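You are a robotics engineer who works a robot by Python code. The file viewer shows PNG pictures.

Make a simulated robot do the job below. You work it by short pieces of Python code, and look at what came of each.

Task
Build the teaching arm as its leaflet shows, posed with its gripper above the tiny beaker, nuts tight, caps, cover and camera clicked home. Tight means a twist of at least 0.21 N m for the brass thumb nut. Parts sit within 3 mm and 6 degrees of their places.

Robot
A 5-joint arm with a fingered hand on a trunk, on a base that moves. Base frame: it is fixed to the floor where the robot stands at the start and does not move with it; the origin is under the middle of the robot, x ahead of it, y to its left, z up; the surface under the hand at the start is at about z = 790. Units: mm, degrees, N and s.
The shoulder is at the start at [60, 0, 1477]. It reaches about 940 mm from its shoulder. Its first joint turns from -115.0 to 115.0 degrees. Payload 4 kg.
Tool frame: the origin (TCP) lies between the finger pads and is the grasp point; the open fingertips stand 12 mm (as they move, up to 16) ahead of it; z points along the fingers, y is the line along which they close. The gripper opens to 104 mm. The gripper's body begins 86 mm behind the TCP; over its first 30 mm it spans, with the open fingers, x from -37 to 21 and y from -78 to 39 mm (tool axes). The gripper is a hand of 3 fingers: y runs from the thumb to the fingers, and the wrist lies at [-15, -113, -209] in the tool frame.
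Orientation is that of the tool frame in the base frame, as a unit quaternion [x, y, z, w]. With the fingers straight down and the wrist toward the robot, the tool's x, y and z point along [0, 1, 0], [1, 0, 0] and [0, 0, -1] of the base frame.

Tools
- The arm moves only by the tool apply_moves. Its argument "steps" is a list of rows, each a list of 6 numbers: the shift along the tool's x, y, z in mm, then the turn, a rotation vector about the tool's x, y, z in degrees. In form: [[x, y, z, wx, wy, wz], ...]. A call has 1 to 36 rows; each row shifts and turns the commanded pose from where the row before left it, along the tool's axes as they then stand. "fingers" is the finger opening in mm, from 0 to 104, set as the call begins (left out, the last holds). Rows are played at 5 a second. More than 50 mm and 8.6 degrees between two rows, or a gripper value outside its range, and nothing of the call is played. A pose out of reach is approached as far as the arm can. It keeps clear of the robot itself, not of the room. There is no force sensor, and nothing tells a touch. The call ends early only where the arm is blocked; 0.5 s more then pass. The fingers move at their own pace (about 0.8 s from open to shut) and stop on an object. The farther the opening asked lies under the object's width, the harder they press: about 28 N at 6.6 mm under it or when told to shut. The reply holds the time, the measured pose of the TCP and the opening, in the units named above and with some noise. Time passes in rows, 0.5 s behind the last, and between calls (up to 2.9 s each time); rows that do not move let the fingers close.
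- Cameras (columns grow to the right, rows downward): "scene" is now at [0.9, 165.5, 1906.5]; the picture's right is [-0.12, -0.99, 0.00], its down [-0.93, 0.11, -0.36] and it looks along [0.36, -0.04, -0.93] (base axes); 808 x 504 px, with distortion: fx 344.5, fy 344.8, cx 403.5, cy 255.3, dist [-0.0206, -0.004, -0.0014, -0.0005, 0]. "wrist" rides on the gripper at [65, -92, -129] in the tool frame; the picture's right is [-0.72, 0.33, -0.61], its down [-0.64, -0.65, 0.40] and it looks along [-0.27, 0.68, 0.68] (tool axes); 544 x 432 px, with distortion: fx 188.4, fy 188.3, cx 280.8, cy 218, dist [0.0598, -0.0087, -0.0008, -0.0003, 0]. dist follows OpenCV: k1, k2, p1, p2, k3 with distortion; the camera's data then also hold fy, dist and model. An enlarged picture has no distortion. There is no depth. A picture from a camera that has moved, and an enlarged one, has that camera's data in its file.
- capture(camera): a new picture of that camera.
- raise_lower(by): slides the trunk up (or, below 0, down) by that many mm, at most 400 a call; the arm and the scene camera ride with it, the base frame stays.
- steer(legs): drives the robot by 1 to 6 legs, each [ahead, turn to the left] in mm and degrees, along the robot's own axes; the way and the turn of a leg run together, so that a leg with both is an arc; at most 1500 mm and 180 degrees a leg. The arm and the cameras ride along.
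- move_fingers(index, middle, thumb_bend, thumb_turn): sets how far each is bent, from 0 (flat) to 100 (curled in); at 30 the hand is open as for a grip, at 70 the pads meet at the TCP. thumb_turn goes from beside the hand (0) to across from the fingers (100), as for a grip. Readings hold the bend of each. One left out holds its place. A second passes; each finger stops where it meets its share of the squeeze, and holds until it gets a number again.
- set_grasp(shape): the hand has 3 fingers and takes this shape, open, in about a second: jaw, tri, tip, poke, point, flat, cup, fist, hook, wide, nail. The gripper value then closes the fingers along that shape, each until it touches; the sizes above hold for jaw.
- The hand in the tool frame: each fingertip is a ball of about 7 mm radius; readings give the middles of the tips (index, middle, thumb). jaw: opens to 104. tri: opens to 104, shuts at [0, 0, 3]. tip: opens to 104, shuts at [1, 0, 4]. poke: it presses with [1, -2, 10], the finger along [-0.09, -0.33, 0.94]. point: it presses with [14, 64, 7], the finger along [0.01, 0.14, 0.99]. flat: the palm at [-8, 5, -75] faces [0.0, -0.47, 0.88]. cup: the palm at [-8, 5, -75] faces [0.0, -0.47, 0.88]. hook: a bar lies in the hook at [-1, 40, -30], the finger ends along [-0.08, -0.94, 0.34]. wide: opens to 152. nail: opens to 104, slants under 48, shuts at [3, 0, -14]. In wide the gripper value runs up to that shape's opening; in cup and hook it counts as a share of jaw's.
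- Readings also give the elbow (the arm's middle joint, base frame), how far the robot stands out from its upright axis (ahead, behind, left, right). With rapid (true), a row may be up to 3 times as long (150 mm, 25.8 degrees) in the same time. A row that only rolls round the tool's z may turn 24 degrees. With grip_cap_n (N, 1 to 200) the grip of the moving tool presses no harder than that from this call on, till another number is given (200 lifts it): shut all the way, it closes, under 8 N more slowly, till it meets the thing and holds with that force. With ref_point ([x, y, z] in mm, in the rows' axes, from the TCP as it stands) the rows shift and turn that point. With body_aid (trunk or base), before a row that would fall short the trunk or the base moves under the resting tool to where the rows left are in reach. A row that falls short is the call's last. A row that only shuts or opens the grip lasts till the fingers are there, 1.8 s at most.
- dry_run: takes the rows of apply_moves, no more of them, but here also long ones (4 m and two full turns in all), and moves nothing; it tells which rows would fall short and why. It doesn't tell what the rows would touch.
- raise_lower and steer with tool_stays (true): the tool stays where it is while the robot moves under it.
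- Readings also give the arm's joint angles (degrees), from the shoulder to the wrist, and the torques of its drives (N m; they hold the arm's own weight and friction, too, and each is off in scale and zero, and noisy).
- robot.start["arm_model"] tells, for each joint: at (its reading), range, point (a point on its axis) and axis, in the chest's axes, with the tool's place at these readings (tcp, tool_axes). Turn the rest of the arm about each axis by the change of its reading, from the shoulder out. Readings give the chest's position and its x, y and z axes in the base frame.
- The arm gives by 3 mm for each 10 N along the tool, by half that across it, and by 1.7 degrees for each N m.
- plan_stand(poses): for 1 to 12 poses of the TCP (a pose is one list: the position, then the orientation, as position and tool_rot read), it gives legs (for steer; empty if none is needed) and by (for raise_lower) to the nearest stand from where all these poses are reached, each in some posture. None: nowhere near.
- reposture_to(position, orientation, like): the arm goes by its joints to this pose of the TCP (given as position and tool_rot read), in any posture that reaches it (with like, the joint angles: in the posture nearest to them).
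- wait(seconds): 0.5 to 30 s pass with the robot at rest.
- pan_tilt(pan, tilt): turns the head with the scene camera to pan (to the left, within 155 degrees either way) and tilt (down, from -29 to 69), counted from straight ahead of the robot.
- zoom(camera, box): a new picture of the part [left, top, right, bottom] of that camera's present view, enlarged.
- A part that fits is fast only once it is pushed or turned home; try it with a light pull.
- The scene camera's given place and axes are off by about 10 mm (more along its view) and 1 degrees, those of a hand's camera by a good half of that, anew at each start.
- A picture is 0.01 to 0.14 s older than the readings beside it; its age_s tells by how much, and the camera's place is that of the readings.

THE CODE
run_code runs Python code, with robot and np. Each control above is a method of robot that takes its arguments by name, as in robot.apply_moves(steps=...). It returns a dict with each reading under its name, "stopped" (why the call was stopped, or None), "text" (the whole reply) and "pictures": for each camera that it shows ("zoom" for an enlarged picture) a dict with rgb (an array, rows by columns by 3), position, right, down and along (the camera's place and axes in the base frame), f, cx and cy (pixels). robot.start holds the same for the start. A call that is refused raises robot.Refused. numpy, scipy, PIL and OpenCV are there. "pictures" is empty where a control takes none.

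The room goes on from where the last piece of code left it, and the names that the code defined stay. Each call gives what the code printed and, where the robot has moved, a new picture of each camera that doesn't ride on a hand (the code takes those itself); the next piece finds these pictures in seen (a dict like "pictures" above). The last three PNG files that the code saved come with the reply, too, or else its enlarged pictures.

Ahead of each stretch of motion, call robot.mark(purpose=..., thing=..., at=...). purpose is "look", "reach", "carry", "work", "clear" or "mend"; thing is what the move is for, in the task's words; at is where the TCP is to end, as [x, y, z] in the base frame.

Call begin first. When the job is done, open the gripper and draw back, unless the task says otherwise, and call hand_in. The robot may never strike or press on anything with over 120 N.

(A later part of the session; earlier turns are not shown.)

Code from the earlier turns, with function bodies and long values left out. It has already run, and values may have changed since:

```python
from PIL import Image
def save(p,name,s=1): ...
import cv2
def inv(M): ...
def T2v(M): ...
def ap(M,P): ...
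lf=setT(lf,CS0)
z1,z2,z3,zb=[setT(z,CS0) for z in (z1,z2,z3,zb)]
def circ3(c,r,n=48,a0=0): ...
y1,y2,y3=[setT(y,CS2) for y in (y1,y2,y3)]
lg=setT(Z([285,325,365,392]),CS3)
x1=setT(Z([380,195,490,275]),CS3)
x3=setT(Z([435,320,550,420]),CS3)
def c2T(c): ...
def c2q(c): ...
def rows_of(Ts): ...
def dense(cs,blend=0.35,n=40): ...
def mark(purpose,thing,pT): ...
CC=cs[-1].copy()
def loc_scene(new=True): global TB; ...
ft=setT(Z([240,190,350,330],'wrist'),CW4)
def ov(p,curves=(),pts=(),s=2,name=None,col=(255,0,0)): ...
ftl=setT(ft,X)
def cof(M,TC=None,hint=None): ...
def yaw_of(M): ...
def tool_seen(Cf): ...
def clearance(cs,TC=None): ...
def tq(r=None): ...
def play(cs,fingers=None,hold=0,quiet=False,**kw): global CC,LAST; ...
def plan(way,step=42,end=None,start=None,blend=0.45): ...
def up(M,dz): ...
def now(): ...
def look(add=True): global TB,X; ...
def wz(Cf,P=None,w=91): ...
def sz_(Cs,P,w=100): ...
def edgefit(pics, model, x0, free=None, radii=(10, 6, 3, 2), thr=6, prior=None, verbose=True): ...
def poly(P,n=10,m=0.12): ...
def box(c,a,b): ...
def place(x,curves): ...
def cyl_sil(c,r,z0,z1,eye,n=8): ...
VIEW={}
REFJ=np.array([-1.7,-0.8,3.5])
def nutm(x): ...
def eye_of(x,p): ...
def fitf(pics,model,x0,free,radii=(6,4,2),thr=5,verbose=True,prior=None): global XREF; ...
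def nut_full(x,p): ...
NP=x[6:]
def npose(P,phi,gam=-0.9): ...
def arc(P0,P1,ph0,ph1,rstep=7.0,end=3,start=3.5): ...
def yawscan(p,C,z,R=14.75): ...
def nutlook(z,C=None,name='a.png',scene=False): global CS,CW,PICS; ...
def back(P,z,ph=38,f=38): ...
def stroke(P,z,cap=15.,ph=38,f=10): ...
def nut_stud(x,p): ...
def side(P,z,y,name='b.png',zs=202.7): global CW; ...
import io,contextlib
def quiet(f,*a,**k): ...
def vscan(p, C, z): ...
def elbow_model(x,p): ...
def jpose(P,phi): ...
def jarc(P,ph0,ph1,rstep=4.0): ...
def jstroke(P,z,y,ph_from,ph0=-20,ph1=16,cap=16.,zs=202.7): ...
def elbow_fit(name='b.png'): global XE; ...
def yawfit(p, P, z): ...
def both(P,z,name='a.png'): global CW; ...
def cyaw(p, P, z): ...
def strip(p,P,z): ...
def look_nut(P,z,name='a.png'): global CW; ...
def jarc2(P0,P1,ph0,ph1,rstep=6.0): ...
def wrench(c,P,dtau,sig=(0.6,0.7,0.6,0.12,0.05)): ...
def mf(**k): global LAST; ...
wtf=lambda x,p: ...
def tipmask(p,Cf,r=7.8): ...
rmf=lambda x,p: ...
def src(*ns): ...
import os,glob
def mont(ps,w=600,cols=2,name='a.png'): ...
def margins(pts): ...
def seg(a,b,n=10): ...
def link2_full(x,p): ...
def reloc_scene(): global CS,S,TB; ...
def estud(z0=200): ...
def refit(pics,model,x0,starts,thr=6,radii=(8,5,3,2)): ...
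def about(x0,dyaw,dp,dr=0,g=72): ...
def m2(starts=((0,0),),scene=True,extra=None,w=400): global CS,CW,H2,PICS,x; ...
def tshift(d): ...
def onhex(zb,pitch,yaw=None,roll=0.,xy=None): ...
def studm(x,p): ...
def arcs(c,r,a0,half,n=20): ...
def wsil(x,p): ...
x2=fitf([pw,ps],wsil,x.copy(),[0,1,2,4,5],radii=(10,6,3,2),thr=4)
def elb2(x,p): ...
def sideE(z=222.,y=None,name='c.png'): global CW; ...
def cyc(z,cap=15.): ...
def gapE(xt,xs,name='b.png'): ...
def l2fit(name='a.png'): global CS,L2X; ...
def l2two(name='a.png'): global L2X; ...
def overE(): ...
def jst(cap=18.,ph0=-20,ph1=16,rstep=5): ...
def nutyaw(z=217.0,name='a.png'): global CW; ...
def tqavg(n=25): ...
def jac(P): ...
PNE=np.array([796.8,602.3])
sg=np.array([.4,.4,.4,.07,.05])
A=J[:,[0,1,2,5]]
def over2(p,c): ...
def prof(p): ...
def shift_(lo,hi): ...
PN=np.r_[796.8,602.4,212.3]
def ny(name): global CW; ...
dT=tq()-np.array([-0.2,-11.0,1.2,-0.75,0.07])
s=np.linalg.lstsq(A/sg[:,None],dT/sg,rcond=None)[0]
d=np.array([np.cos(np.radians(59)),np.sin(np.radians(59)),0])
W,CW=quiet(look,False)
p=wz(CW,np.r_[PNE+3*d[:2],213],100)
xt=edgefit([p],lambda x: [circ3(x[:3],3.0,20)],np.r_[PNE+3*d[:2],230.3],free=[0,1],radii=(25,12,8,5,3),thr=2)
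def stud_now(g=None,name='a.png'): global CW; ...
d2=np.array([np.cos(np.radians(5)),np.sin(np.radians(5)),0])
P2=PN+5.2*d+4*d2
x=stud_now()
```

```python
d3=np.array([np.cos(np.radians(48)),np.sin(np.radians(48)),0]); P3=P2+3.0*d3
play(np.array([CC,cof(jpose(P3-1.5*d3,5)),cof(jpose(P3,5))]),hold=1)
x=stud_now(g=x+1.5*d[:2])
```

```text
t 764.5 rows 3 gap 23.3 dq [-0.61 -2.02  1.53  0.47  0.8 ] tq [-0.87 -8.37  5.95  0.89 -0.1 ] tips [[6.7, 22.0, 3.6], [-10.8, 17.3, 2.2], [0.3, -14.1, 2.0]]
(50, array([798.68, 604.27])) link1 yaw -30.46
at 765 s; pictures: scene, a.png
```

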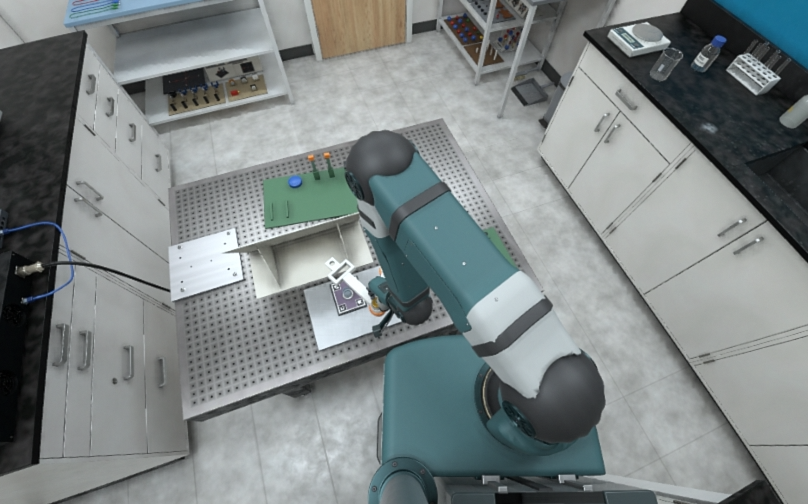

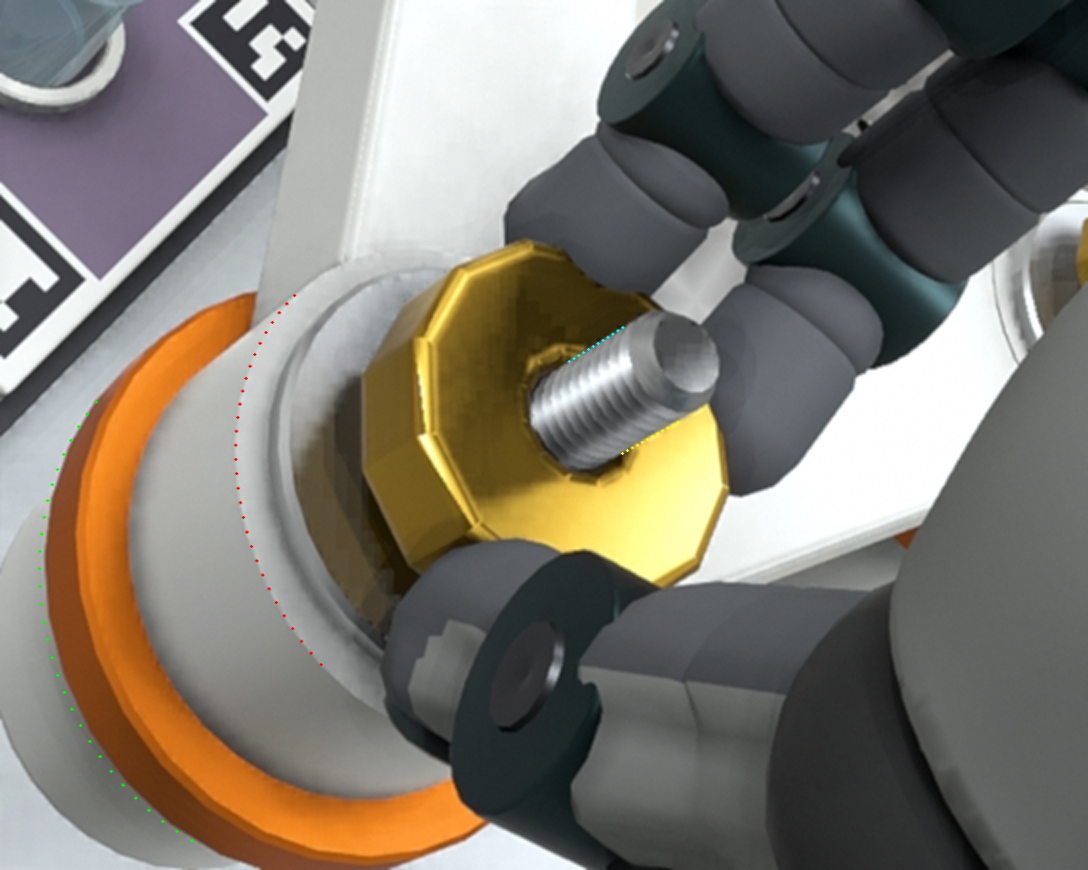

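```python
d4=np.array([np.cos(np.radians(75)),np.sin(np.radians(75)),0]); P4=P3+2.0*d4
play(np.array([CC,cof(jpose(P4,5))]),hold=1)
mark('clear','brass thumb nut',P4+[0,0,80])
play([CC],fingers=56,hold=2)
x=stud_now(g=x+1*d[:2],name='b.png'); PNE=x[:2]
W,CW=quiet(look,False); p=wz(CW,np.r_[PNE,213],100); p['mask']=tipmask(p,CW)
x=fitf([p],nut_full,np.r_[PNE,217,vscan(p,PNE,217.)[0],0,0,NP],[0,1,3],radii=(14,8,5,3),thr=3); ov(p,nut_full(x,p),name='a.png'); print(yawscan(p,x,217.),vscan(p,x,217.))
```

```text
t 765.1 rows 2 gap 23.1 dq [-0.68 -2.25  1.38  0.95  0.8 ] tq [-2.22 -7.56  7.87  1.81 -0.05] tips [[6.5, 23.1, 3.8], [-10.8, 18.1, 3.3], [0.0, -12.9, 2.1]]
t 766.5 rows 2 gap 55.5 dq [-0.78 -2.35  1.88  1.05  0.8 ] tq [ -0.31 -11.1    1.21  -0.69   0.06] tips [[6.6, 35.4, 4.3], [-11.0, 36.3, 4.6], [0.5, -35.8, 3.0]]
(59, array([800.08, 607.05])) link1 yaw -29.10
fit [799.87 607.44 217.    25.35   0.     0.    14.52  14.49   5.08   9.09] inl 70 / 119 sd [0.03 0.03 0.65]
(np.float64(24.0), np.float64(0.25), np.float64(1.79), array([14.71,  0.46, -0.46]), 73) (np.float64(22.2), np.float64(0.91))
at 767 s; pictures: scene, b.png, a.png
```

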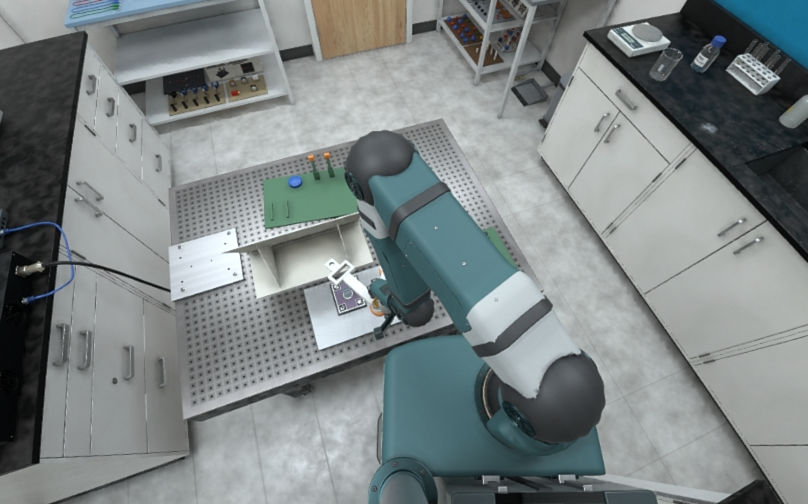

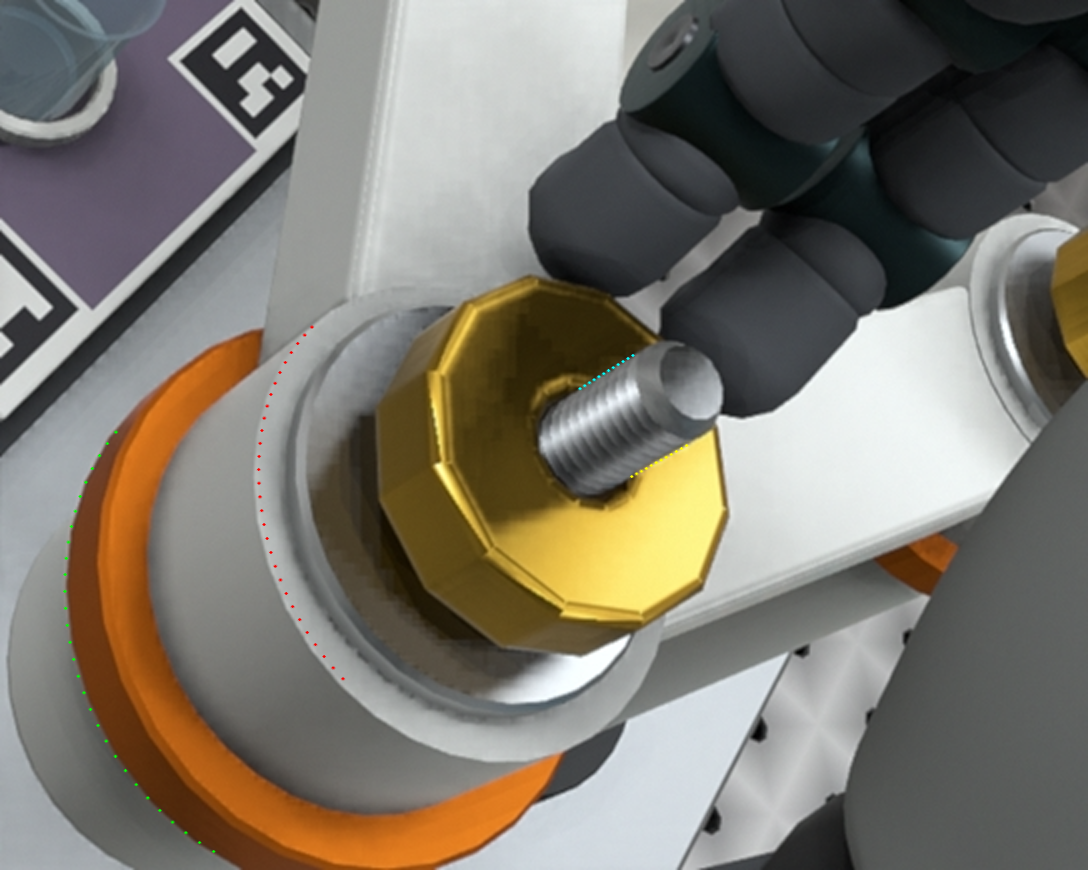

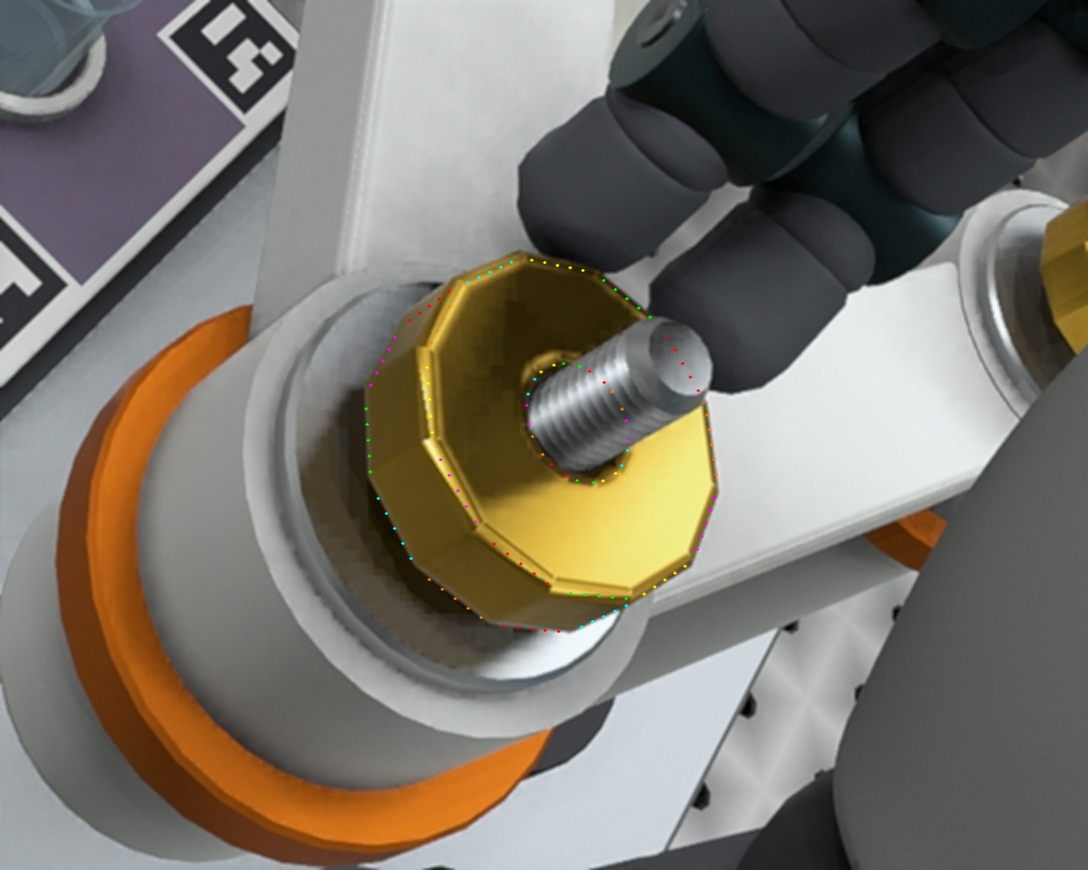

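```python
M0=now(); cc=np.array([18,335,-128,142.2,0.])
cs=plan([up(M0,70),cc],step=42,start=14,blend=0.4); print(clearance(cs))
play(cs)
CS=quiet(loc_scene)[1]; VIEW['asm9']=[sz_(CS,[735,580,200],110)]
mont([x1,x2,x3,y1,y2,y3],name='a.png'); save(VIEW['asm9'][0],'b.png',1.5)
```

```text
{'post': (115, 'palm'), 'link1': (30, 'palm'), 'link2': (53, 'palm')}
t 768.5 rows 8 gap 55.8 dq [-0.6  -1.93  0.58  2.25  0.6 ] tq [  0.39 -10.49  -1.68  -0.8    0.03] tips [[6.6, 35.4, 4.3], [-11.1, 35.0, 4.0], [0.5, -35.8, 3.0]]
Traceback (most recent call last):
  File "code268", line 6, in <module>
    mont([x1,x2,x3,y1,y2,y3],name='a.png'); save(VIEW['asm9'][0],'b.png',1.5)
    ~~~~^^^^^^^^^^^^^^^^^^^^^^^^^^^^^^^^^^
  File "code186", line 3, in mont
    ims=[cv2.resize(p['rgb'] if isinstance(p,dict) else p,(w,int(w*(p['rgb'] if isinstance(p,dict) else p).shape[0]/(p['rgb'] if isinstance(p,dict) else p).shape[1])),interpolation=cv2.INTER_CUBIC) for p in ps]
                                                                                                                    ~~~~~~~~~~~~~~~~~~~~~~~~~~~~~~~~~~~~~~~~~~~~~^^^
IndexError: tuple index out of range
at 769 s; pictures: scene, 3563_zoom.png, 3564_zoom.png, 3565_zoom.png
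```

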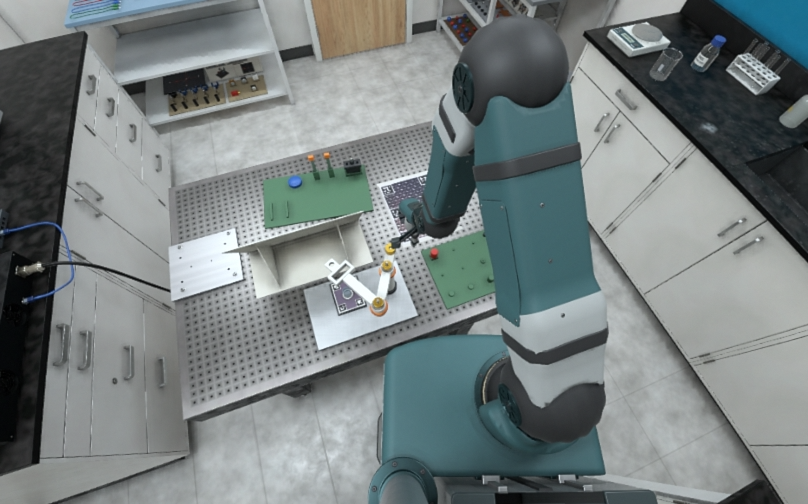

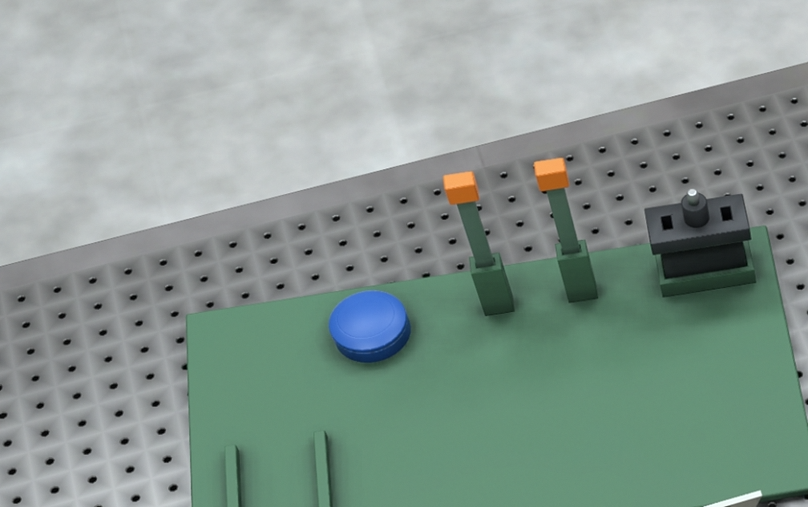

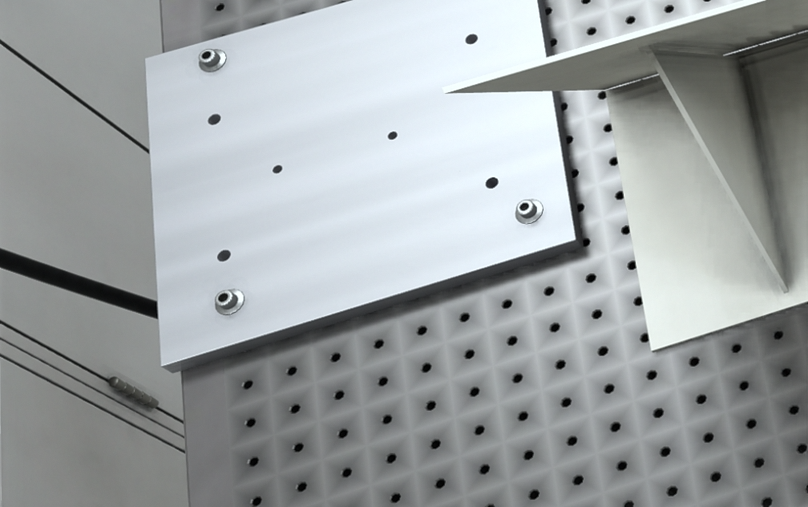

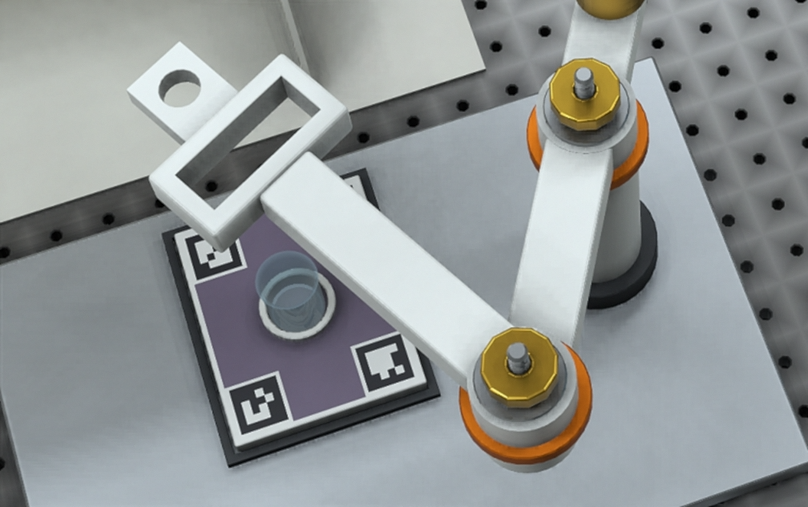

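```python
fs=sorted([f for f in glob.glob('pics/0[0-3][0-9]_zoom.png')]); print(fs)
ims=[np.array(Image.open(f).convert('RGB')) for f in fs[:24]]
mont(ims,w=300,cols=4,name='a.png')
```

```text
['pics/002_zoom.png', 'pics/003_zoom.png', 'pics/004_zoom.png', 'pics/005_zoom.png', 'pics/006_zoom.png', 'pics/007_zoom.png', 'pics/008_zoom.png', 'pics/009_zoom.png', 'pics/010_zoom.png', 'pics/014_zoom.png', 'pics/015_zoom.png', 'pics/016_zoom.png', 'pics/017_zoom.png', 'pics/018_zoom.png', 'pics/019_zoom.png', 'pics/020_zoom.png', 'pics/021_zoom.png', 'pics/022_zoom.png', 'pics/024_zoom.png', 'pics/025_zoom.png', 'pics/026_zoom.png', 'pics/027_zoom.png', 'pics/028_zoom.png', 'pics/029_zoom.png', 'pics/030_zoom.png', 'pics/031_zoom.png', 'pics/035_zoom.png', 'pics/036_zoom.png']
at 769 s; pictures: a.png
```

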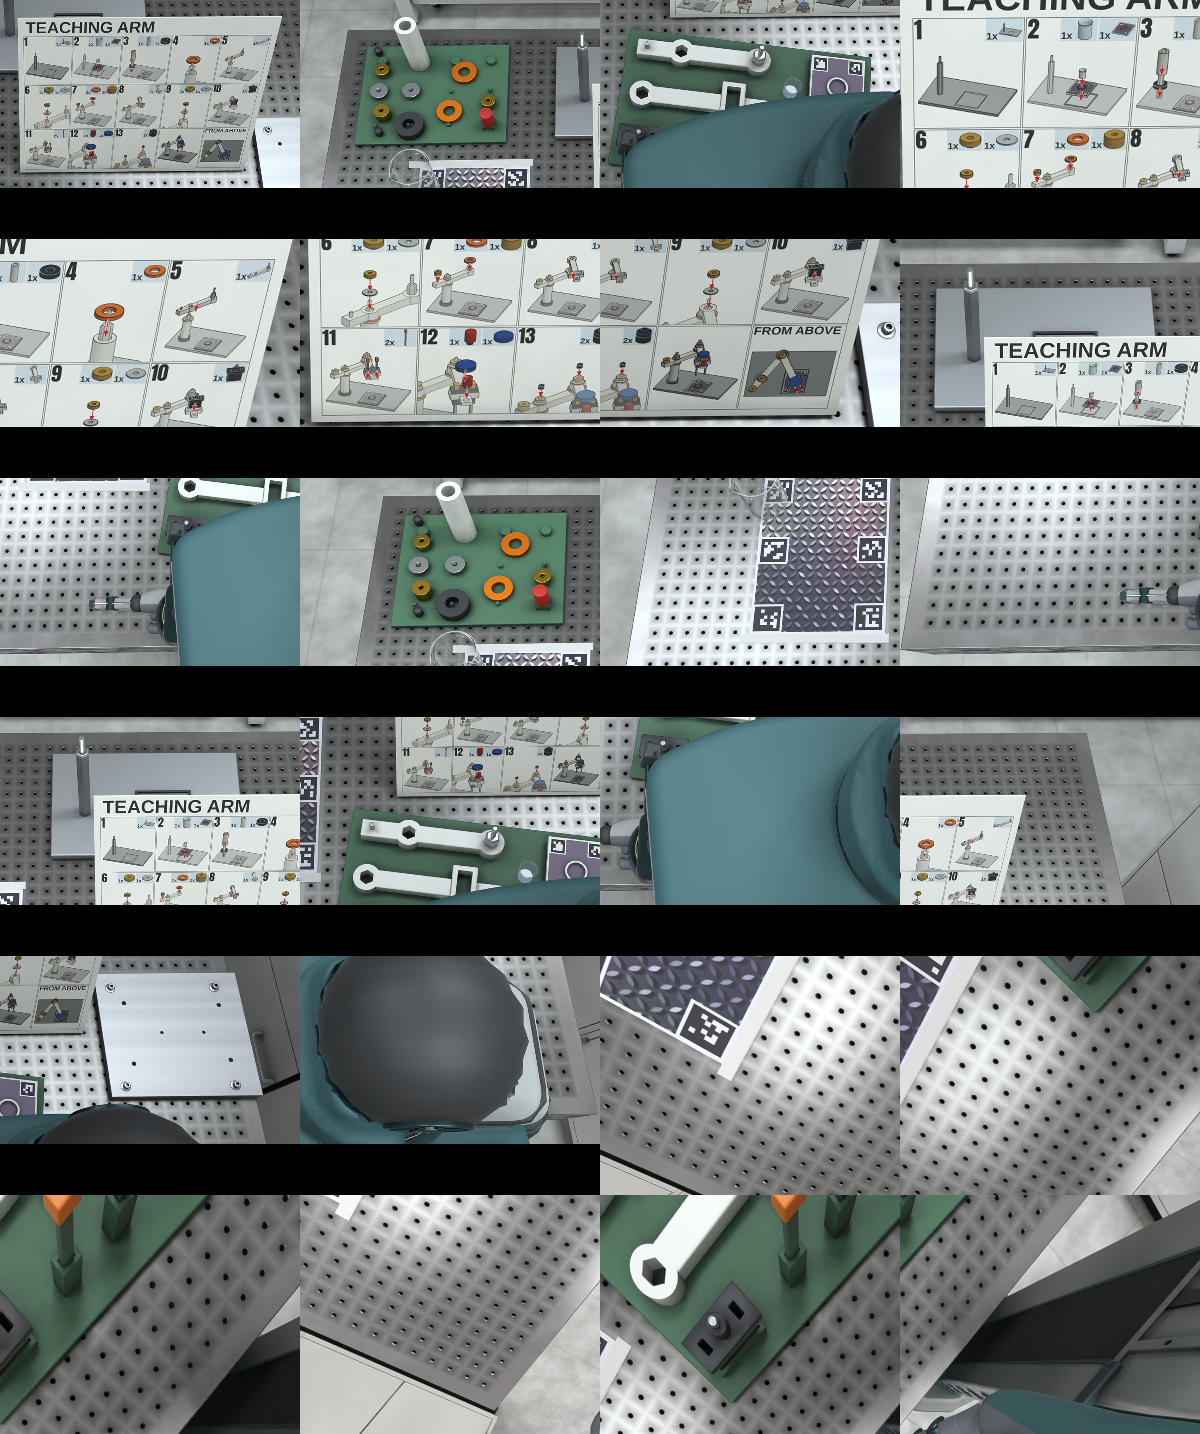

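```python
L=lambda n: np.array(Image.open('pics/%03d_zoom.png'%n).convert('RGB'))
a=L(6)[300:507,520:808]; b=L(8)[0:260,430:760]; c_=L(7)[230:500,30:620]
save(np.vstack([cv2.resize(a,(1150,830),interpolation=cv2.INTER_CUBIC)]),'a.png'); save(c_,'b.png',2); save(L(28),'c.png',2)
```

```text
at 769 s; pictures: a.png, b.png, c.png
```

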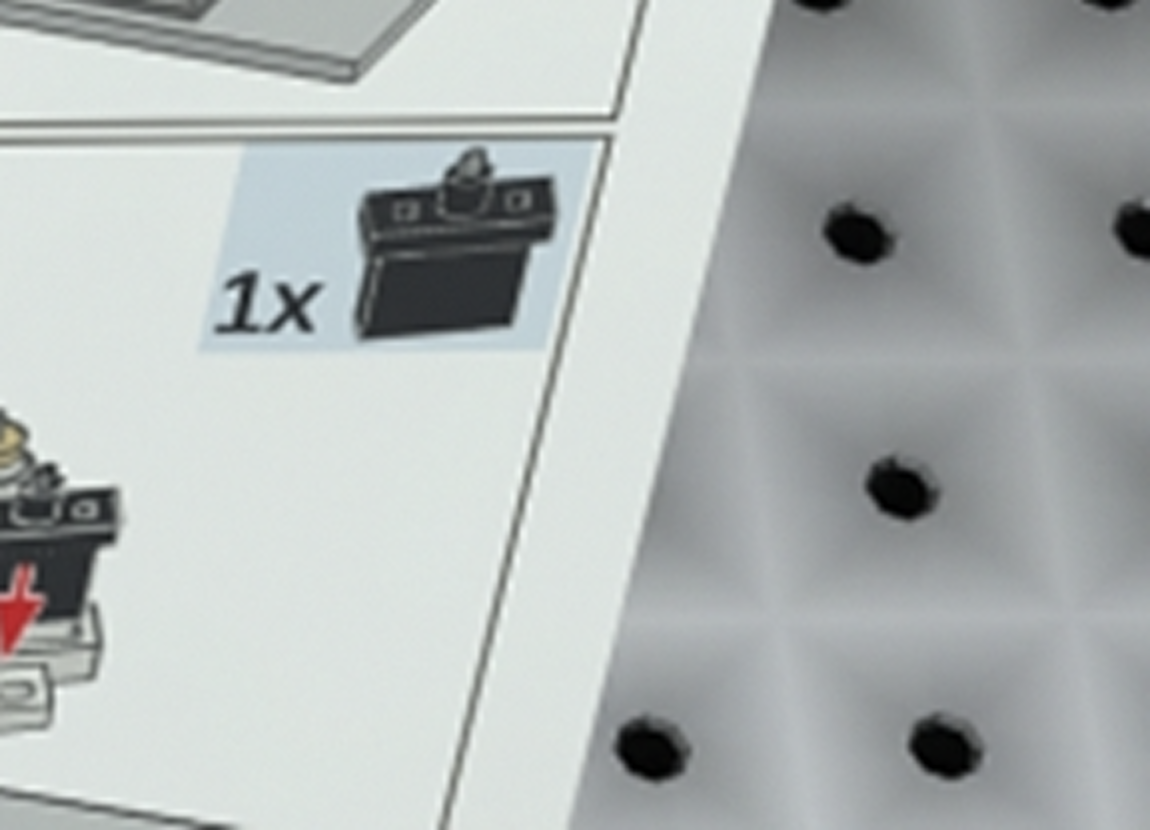

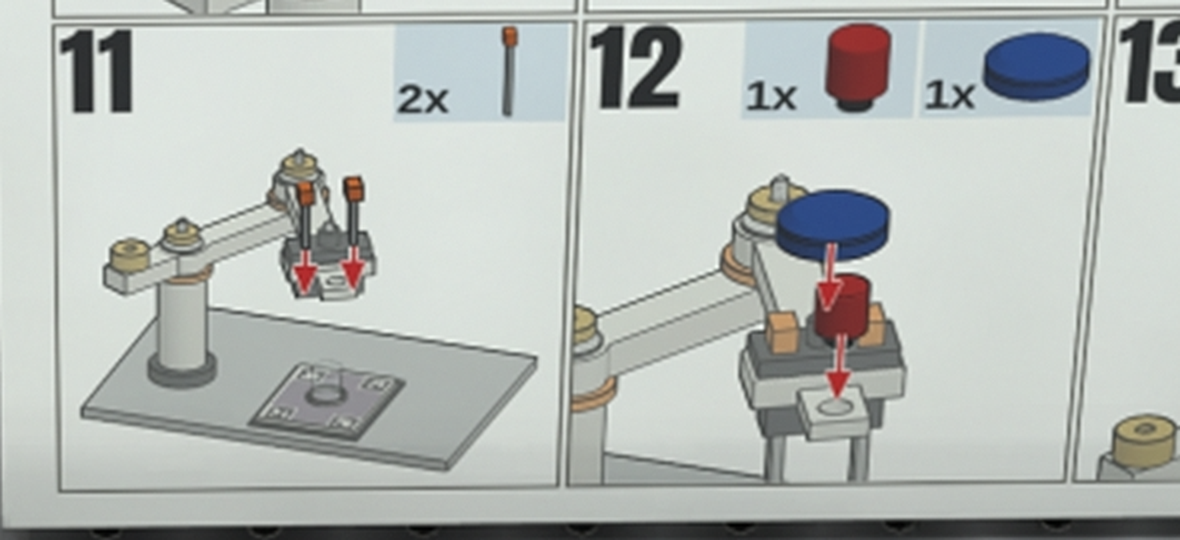

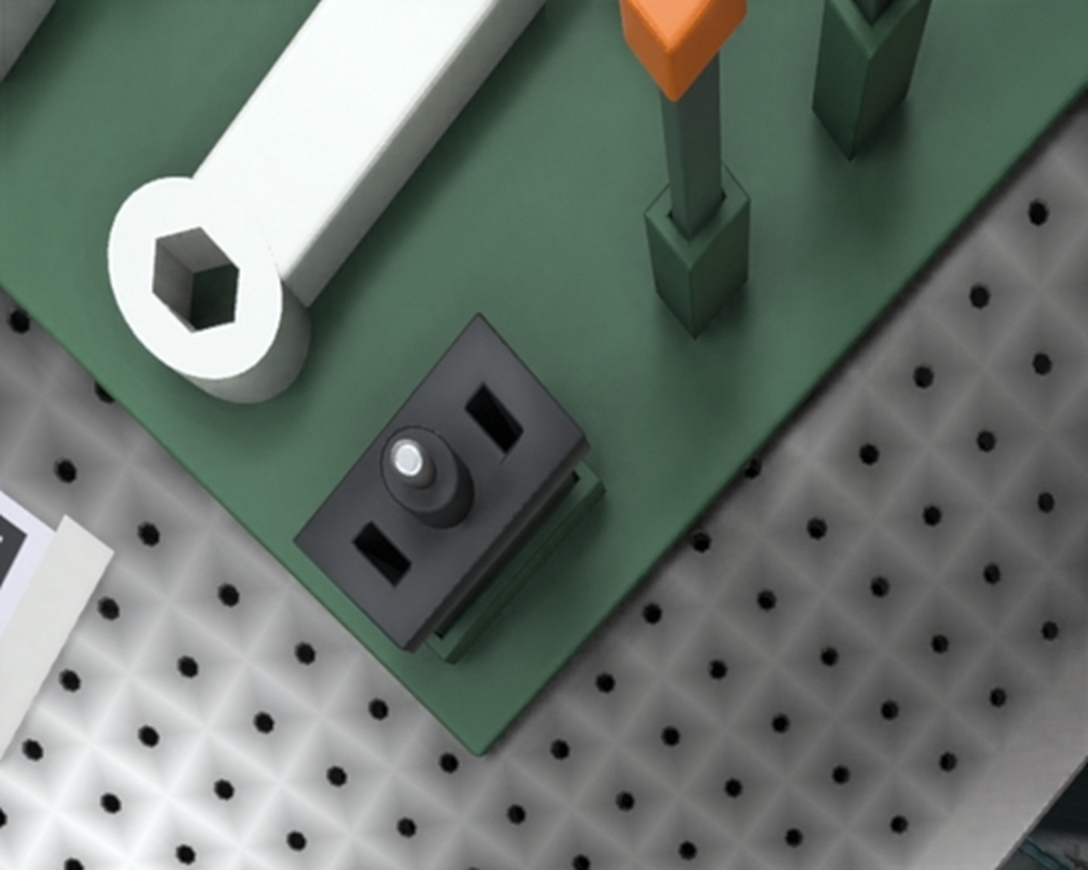

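```python
def dry(way,n=34):
    cs=[CC]+[np.array(w,float) for w in way]; D=dense(cs,0.2); Ts=[c2T(c) for c in D]
    ds=[max(np.linalg.norm(T2v(inv(A)@B)[3:]),np.degrees(np.linalg.norm(T2v(inv(A)@B)[:3]))*4)+1e-9 for A,B in zip(Ts[:-1],Ts[1:])]; s=np.r_[0,np.cumsum(ds)]
    ss=np.linspace(0,s[-1],n+1); C_=np.array([np.interp(ss,s,D[:,k]) for k in range(5)]).T
    r=robot.dry_run(steps=rows_of([c2T(c) for c in C_])); return r,C_
r,C_=dry([[0,300,-480,200,0],[0,150,-520,250,0],[0,130,-290,262,0]])
print(r['text']); 
for i,c in enumerate(C_): print(i,c.round(),c2q(c).round(),c2T(c)[:3,3].round())
```

```text
would fall short: row 25, 26, 27, 28, 29, 30, 31, 32, 33, 34 (row 25: the arm would meet the robot's body; short by 15.0 mm and 2.0 degrees; no clear posture reaches the last pose from here; it does with the base -100.0 mm ahead and 0.0 to the left; with body_aid the robot looks for a place from which the rows are in reach)
fingertips at the last pose, as now bent (base frame): [[1372.0, 60.0, 1178.0], [1379.0, 76.0, 1178.0], [1342.0, 82.0, 1239.0]]
0 [  18.  335. -128.  142.    0.] [-18.  43. 131. -32.   0.] [ 485.  154. -336.]
1 [  17.  333. -147.  145.    0.] [-17.  47. 129. -31.   0.] [ 474.  142. -361.]
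2 [  16.  331. -167.  149.    0.] [-16.  51. 128. -30.   0.] [ 463.  131. -387.]
3 [  15.  329. -187.  152.    0.] [-15.  54. 127. -29.   0.] [ 451.  120. -412.]
4 [  14.  327. -208.  155.    0.] [-14.  58. 125. -28.   0.] [ 438.  109. -437.]
5 [  13.  325. -229.  159.    0.] [-13.  62. 123. -26.   0.] [ 425.   99. -461.]
6 [  12.  323. -250.  162.    0.] [-12.  66. 121. -24.   0.] [ 410.   88. -485.]
7 [  11.  321. -272.  166.    0.] [-11.  69. 118. -22.   0.] [ 395.   78. -509.]
8 [   9.  318. -295.  170.    0.] [ -9.  73. 115. -19.   0.] [ 379.   69. -533.]
9 [   8.  316. -318.  173.    0.] [ -8.  77. 112. -16.   0.] [ 363.   59. -556.]
10 [   7.  314. -342.  177.    0.] [ -7.  81. 109. -13.   0.] [ 345.   51. -579.]
11 [   6.  311. -367.  181.    0.] [ -6.  86. 105.  -9.   0.] [ 327.   42. -601.]
12 [   4.  309. -392.  186.    0.] [ -4.  90. 101.  -5.   0.] [ 309.   35. -623.]
13 [   3.  306. -419.  190.    0.] [-3. 94. 96. -1.  0.] [ 289.   28. -645.]
14 [   2.  303. -446.  195.    0.] [-2. 99. 91.  4.  0.] [ 268.   21. -665.]
15 [   1.  295. -468.  200.    0.] [ -1. 103.  87.   9.   0.] [ 242.   17. -678.]
16 [   0.  284. -481.  205.    0.] [ -0. 105.  86.  14.   0.] [ 212.   16. -680.]
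17 [   0.  270. -488.  210.    0.] [ -0. 107.  86.  17.   0.] [ 182.   15. -674.]
18 [   0.  256. -492.  215.    0.] [ -0. 108.  87.  20.   0.] [ 154.   15. -666.]
19 [   0.  242. -495.  219.    0.] [ -0. 109.  88.  22.   0.] [ 126.   15. -655.]
20 [   0.  228. -499.  224.    0.] [ -0. 110.  89.  25.   0.] [  98.   15. -644.]
21 [   0.  212. -503.  229.    0.] [ -0. 111.  89.  29.   0.] [  71.   15. -631.]
22 [   0.  197. -507.  234.    0.] [ -0. 113.  90.  32.   0.] [  45.   15. -616.]
23 [   0.  181. -512.  240.    0.] [ -0. 114.  90.  35.   0.] [  20.   15. -600.]
24 [   0.  165. -513.  245.    0.] [ -0. 115.  91.  38.   0.] [  -3.   15. -580.]
25 [   0.  154. -504.  249.    0.] [ -0. 115.  94.  40.   0.] [ -18.   15. -555.]
26 [   0.  148. -486.  252.    0.] [ -0. 112.  99.  40.   0.] [ -27.   15. -526.]
27 [   0.  145. -462.  253.    0.] [ -0. 109. 105.  40.   0.] [ -31.   15. -497.]
28 [   0.  143. -437.  254.    0.] [ -0. 105. 110.  39.   0.] [ -33.   15. -467.]
29 [   0.  141. -413.  256.    0.] [ -0. 102. 115.  39.   0.] [ -36.   15. -437.]
30 [   0.  139. -388.  257.    0.] [ -0.  99. 120.  38.   0.] [ -39.   15. -407.]
31 [   0.  136. -364.  258.    0.] [ -0.  95. 125.  38.   0.] [ -41.   15. -377.]
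32 [   0.  134. -339.  259.    0.] [ -0.  92. 129.  39.   0.] [ -44.   15. -348.]
33 [   0.  132. -315.  261.    0.] [ -0.  88. 134.  39.   0.] [ -46.   15. -318.]
34 [   0.  130. -290.  262.    0.] [ -0.  84. 138.  40.   0.] [ -48.   15. -288.]
at 769 s; pictures: scene
```

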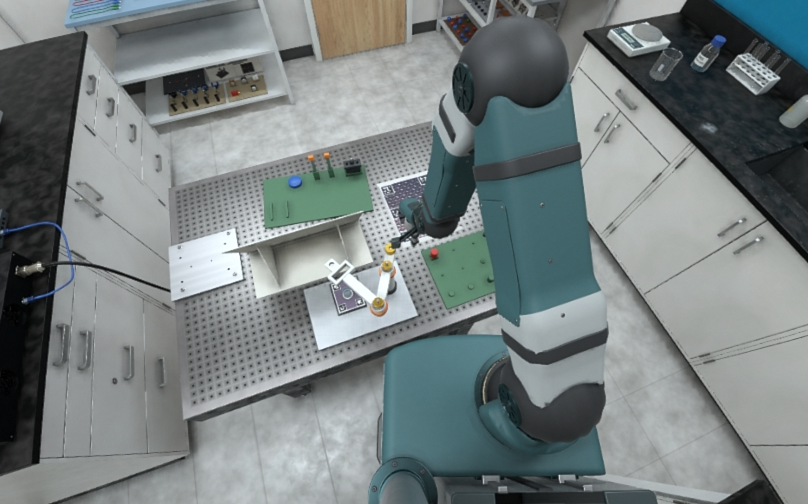

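```python
for rr,p_ in ((235,262),(270,275)):
    r,C_=dry([[0,320,-440,200,0],[0,rr,-450,p_-8,0],[0,rr,-130,p_,0]],n=36)
    t=r['text'].split('\n')[0]; print(t[:260])
    if 'row' in t:
        k=int(t.split('row ')[1].split(',')[0].split(' ')[0])
        for i in (k-2,k-1,k): print(i,C_[i].round(),c2q(C_[i]).round(),c2T(C_[i])[:3,3].round(),ap(c2T(C_[i]),np.array([[0,-36,3],[0,36,3],[65,-92,-129]])).round().tolist())
```

```text
would fall short: row 32, 33, 34, 35, 36 (row 32: the arm would meet the robot's body; short by 6.0 mm and 0.0 degrees; no clear posture reaches the last pose from here; it does with the base -100.0 mm ahead and 0.0 to the left and the trunk moved by -150.0; w
30 [   0.  235. -285.  258.    0.] [ -0.  74. 128.  56.   0.] [  57.   15. -299.] [[70.0, 15.0, -265.0], [39.0, 15.0, -330.0], [213.0, 80.0, -270.0]]
31 [   0.  235. -259.  259.    0.] [ -0.  69. 132.  57.   0.] [  57.   15. -270.] [[70.0, 15.0, -236.0], [39.0, 15.0, -301.0], [213.0, 80.0, -243.0]]
32 [   0.  235. -233.  259.    0.] [ -0.  64. 136.  59.   0.] [  57.   15. -242.] [[70.0, 15.0, -208.0], [38.0, 15.0, -273.0], [214.0, 80.0, -217.0]]
would fall short: row 31, 32, 33, 34, 35, 36 (row 31: the arm would meet the robot's body; short by 24.0 mm and 1.0 degrees; no clear posture reaches the last pose from here; with body_aid the robot looks for a place from which the rows are in reach)
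29 [   0.  270. -315.  270.    0.] [ -0.  78. 119.  73.   0.] [  95.   15. -278.] [[114.0, 15.0, -247.0], [71.0, 15.0, -304.0], [253.0, 80.0, -283.0]]
30 [   0.  270. -288.  271.    0.] [ -0.  73. 123.  74.   0.] [  95.   15. -249.] [[115.0, 15.0, -218.0], [71.0, 15.0, -275.0], [254.0, 80.0, -256.0]]
31 [   0.  270. -262.  272.    0.] [ -0.  68. 127.  76.   0.] [  96.   15. -220.] [[116.0, 15.0, -190.0], [71.0, 15.0, -246.0], [254.0, 80.0, -228.0]]
at 769 s; pictures: scene
```

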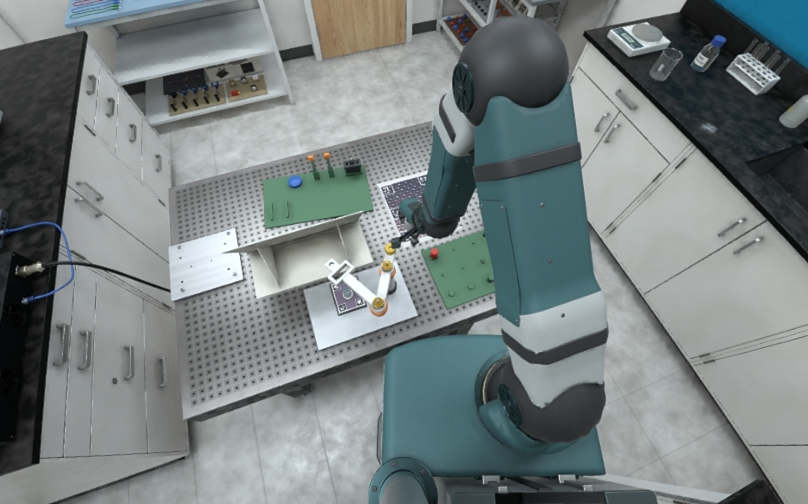

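```python
def boxsil(c,a,b,z0,z1,eye,n=10,top=True,m=0.12,vert=True):
    # visible outline of an upright box: far top edges, near bottom edges, outer uprights
    V=np.array(box([c[0],c[1],0],a,b)); cv=[]; vis=[]
    for i in range(4):
        p,q=V[i],V[(i+1)%4]; nn=np.array([q[1]-p[1],p[0]-q[0]]); vis.append(nn@(eye[:2]-(p+q)[:2]/2)>0)
    for i in range(4):
        p,q=V[i],V[(i+1)%4]; e=p+(q-p)*np.linspace(m,1-m,n)[:,None]
        if top and not vis[i]: cv.append(e+[0,0,z1])
        if top and vis[i]: cv.append(e+[0,0,z0])
        if vert and vis[i]!=vis[i-1]: cv.append(p+np.outer(np.linspace(z0+(z1-z0)*m,z1-(z1-z0)*m,n),[0,0,1]))
    return cv
def servo_full(x,p):
    a,b,t,hx,ha,hb,zs,rs,ba,bb,bh=x[6:17]; eye=eye_of(x,p)
    cv=boxsil([0,0],a,b,-t,0,eye,vert=False)+poly(box([hx,0,0],ha,hb),5,0.2)+poly(box([-hx,0,0],ha,hb),5,0.2)+[circ3([0,0,zs],rs,12)]
    cv+=boxsil([0,0],ba,bb,-bh,-t-12,eye,top=False)
    return place(x[:6],cv)
ps=[VIEW['servo'][0],VIEW['servo'][1],sz_(CS,[150,700,60],45)]
W0v=wz
x0=np.array([150,700,65.4,-98.2,0,0,70,34,10,20,7,12,25,3,57,21.5,45.]); XREF=x0.copy()
x=edgefit(ps,servo_full,x0,free=[0,1,2,3]+list(range(6,16)),radii=(8,5,3,2),thr=4); XREF=None; SV=x.copy()
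print(dict(zip('a,b,t,hx,ha,hb,zs,rs,ba,bb,bh'.split(','),x[6:].round(2).tolist())))
ov(ps[1],servo_full(x,ps[1]),name='a.png'); ov(ps[2],servo_full(x,ps[2]),s=1.5,name='b.png')
pp=sz_(CS,[135,581,80],70); VIEW['pinsS']=[pp]; save(pp,'c.png',1.5)
```

```text
fit [150.66 700.16  66.28 -98.05   0.     0.    69.6   32.84  12.23  20.93   7.17  12.79  25.25   2.84  59.75  16.76  45.  ] inl 321 / 336 sd [0.08 0.04 0.09 0.08 0.09 0.15 0.13 0.03 0.06 0.08 0.08 0.04 0.1  0.28]
{'a': 69.6, 'b': 32.84, 't': 12.23, 'hx': 20.93, 'ha': 7.17, 'hb': 12.79, 'zs': 25.25, 'rs': 2.84, 'ba': 59.75, 'bb': 16.76, 'bh': 45.0}
at 769 s; pictures: a.png, b.png, c.png
```

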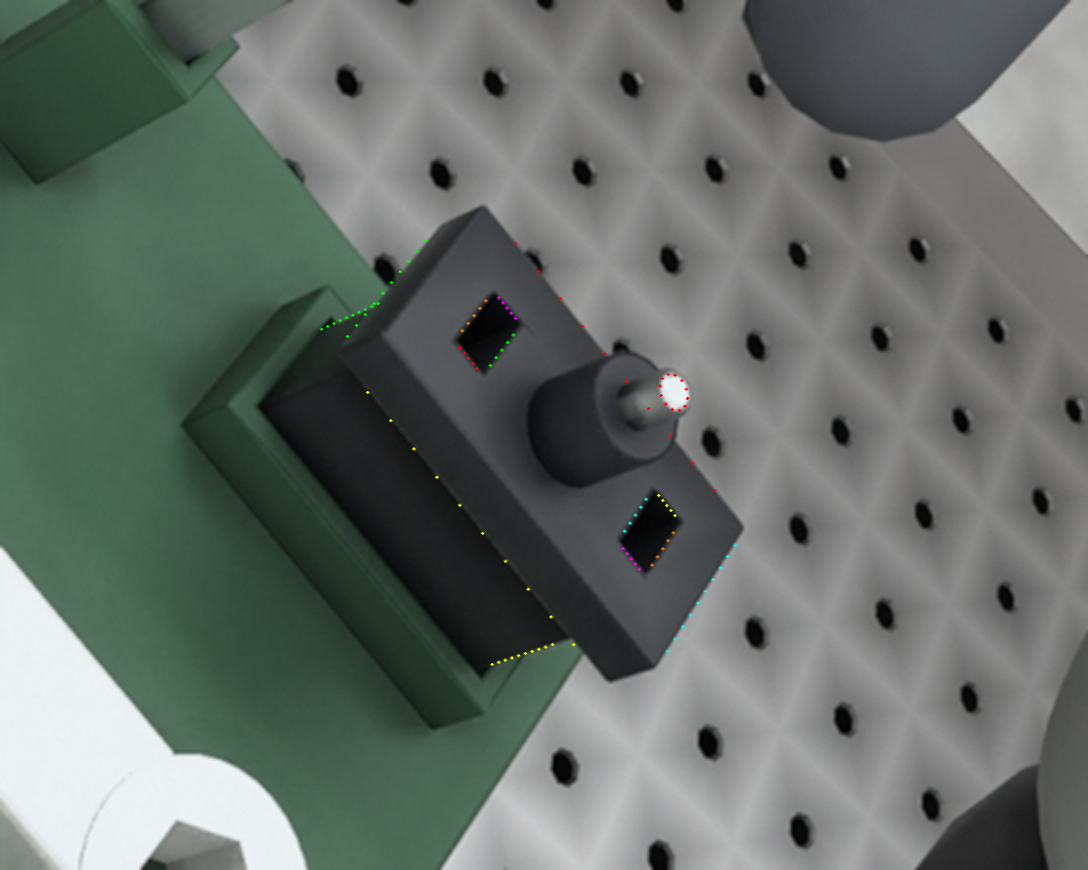

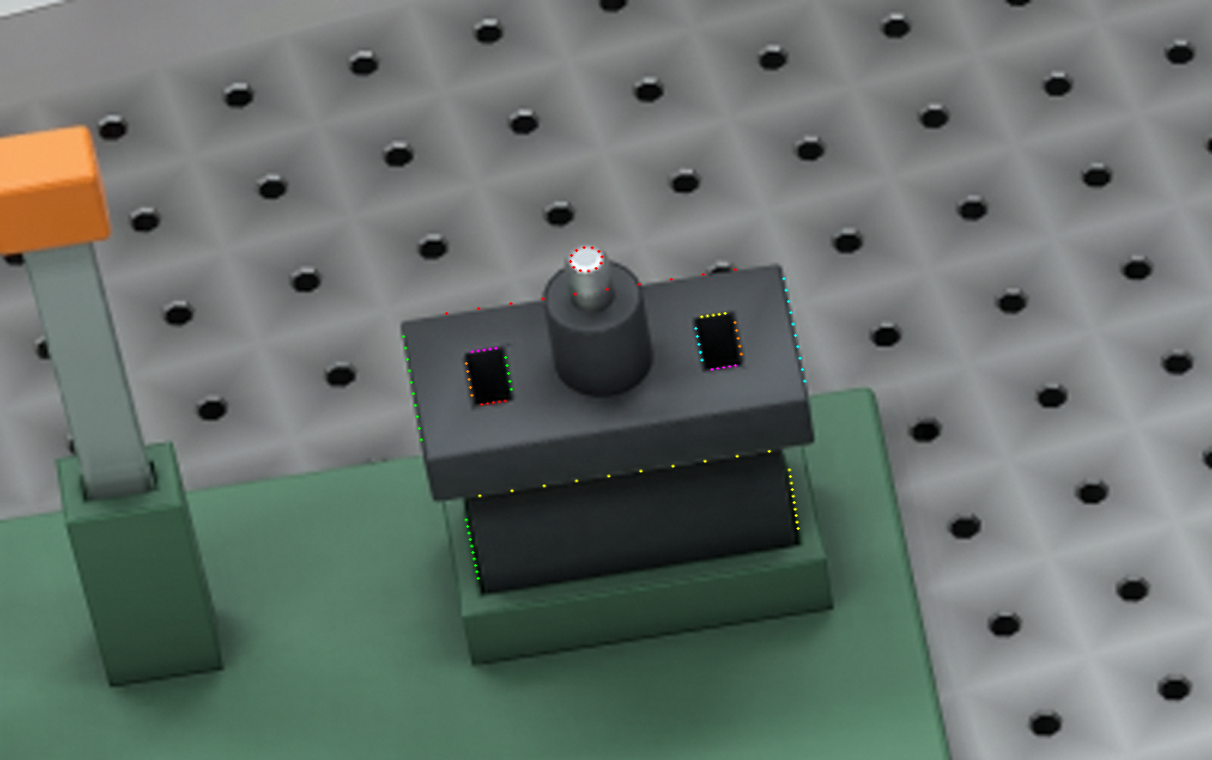

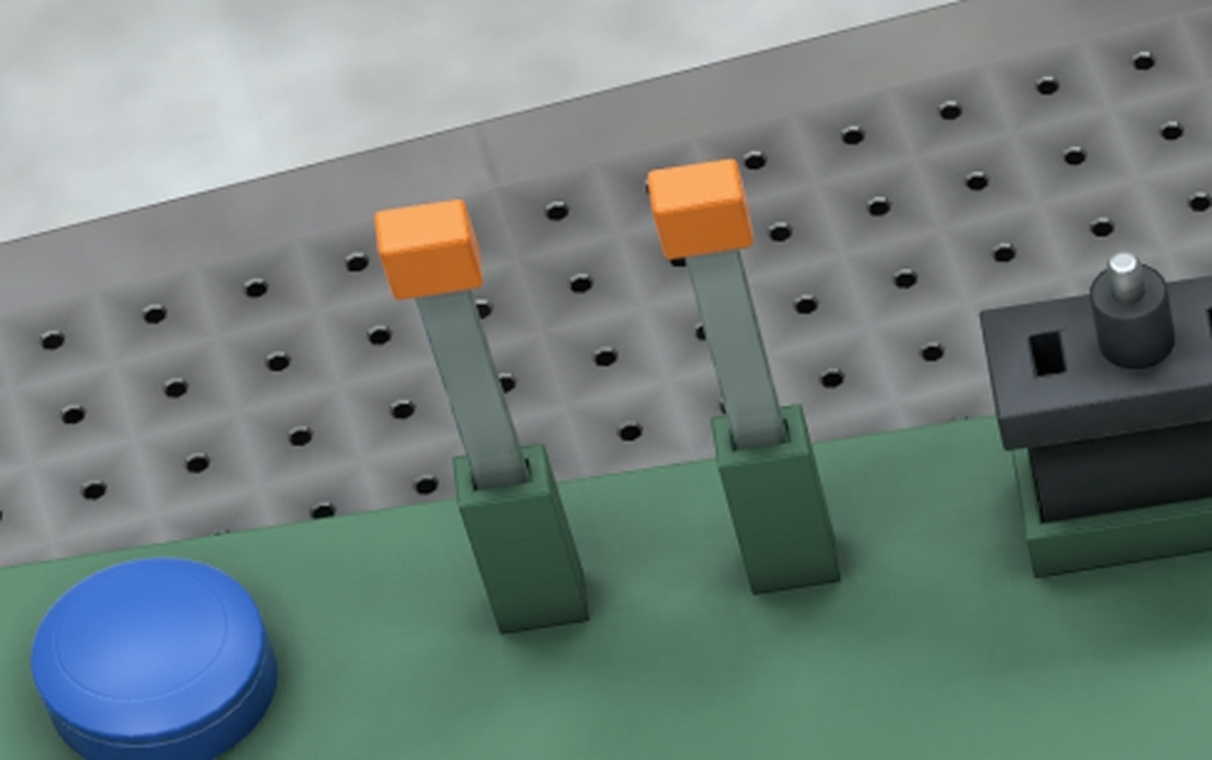

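```python
for k in ['z1','z2','z3','lf','lg','ft','ftl','x1','x3','y1','y2','y3']: print(k,globals()[k]['rgb'].shape)
mont([z1,z2,z3,lf,lg,ft,ftl,x1,x3,y1,y2,y3],w=500,cols=3)
```

```text
z1 (507, 808, 3)
z2 (507, 808, 3)
z3 (507, 808, 3)
lf (507, 808, 3)
lg (507, 808, 3)
ft (435, 544, 3)
ftl (435, 544, 3)
x1 (507, 808, 3)
x3 (507, 808, 3)
y1 (507, 808, 3)
y2 (507, 808, 3)
y3 (507, 808, 3)
at 769 s; pictures: a.png
```

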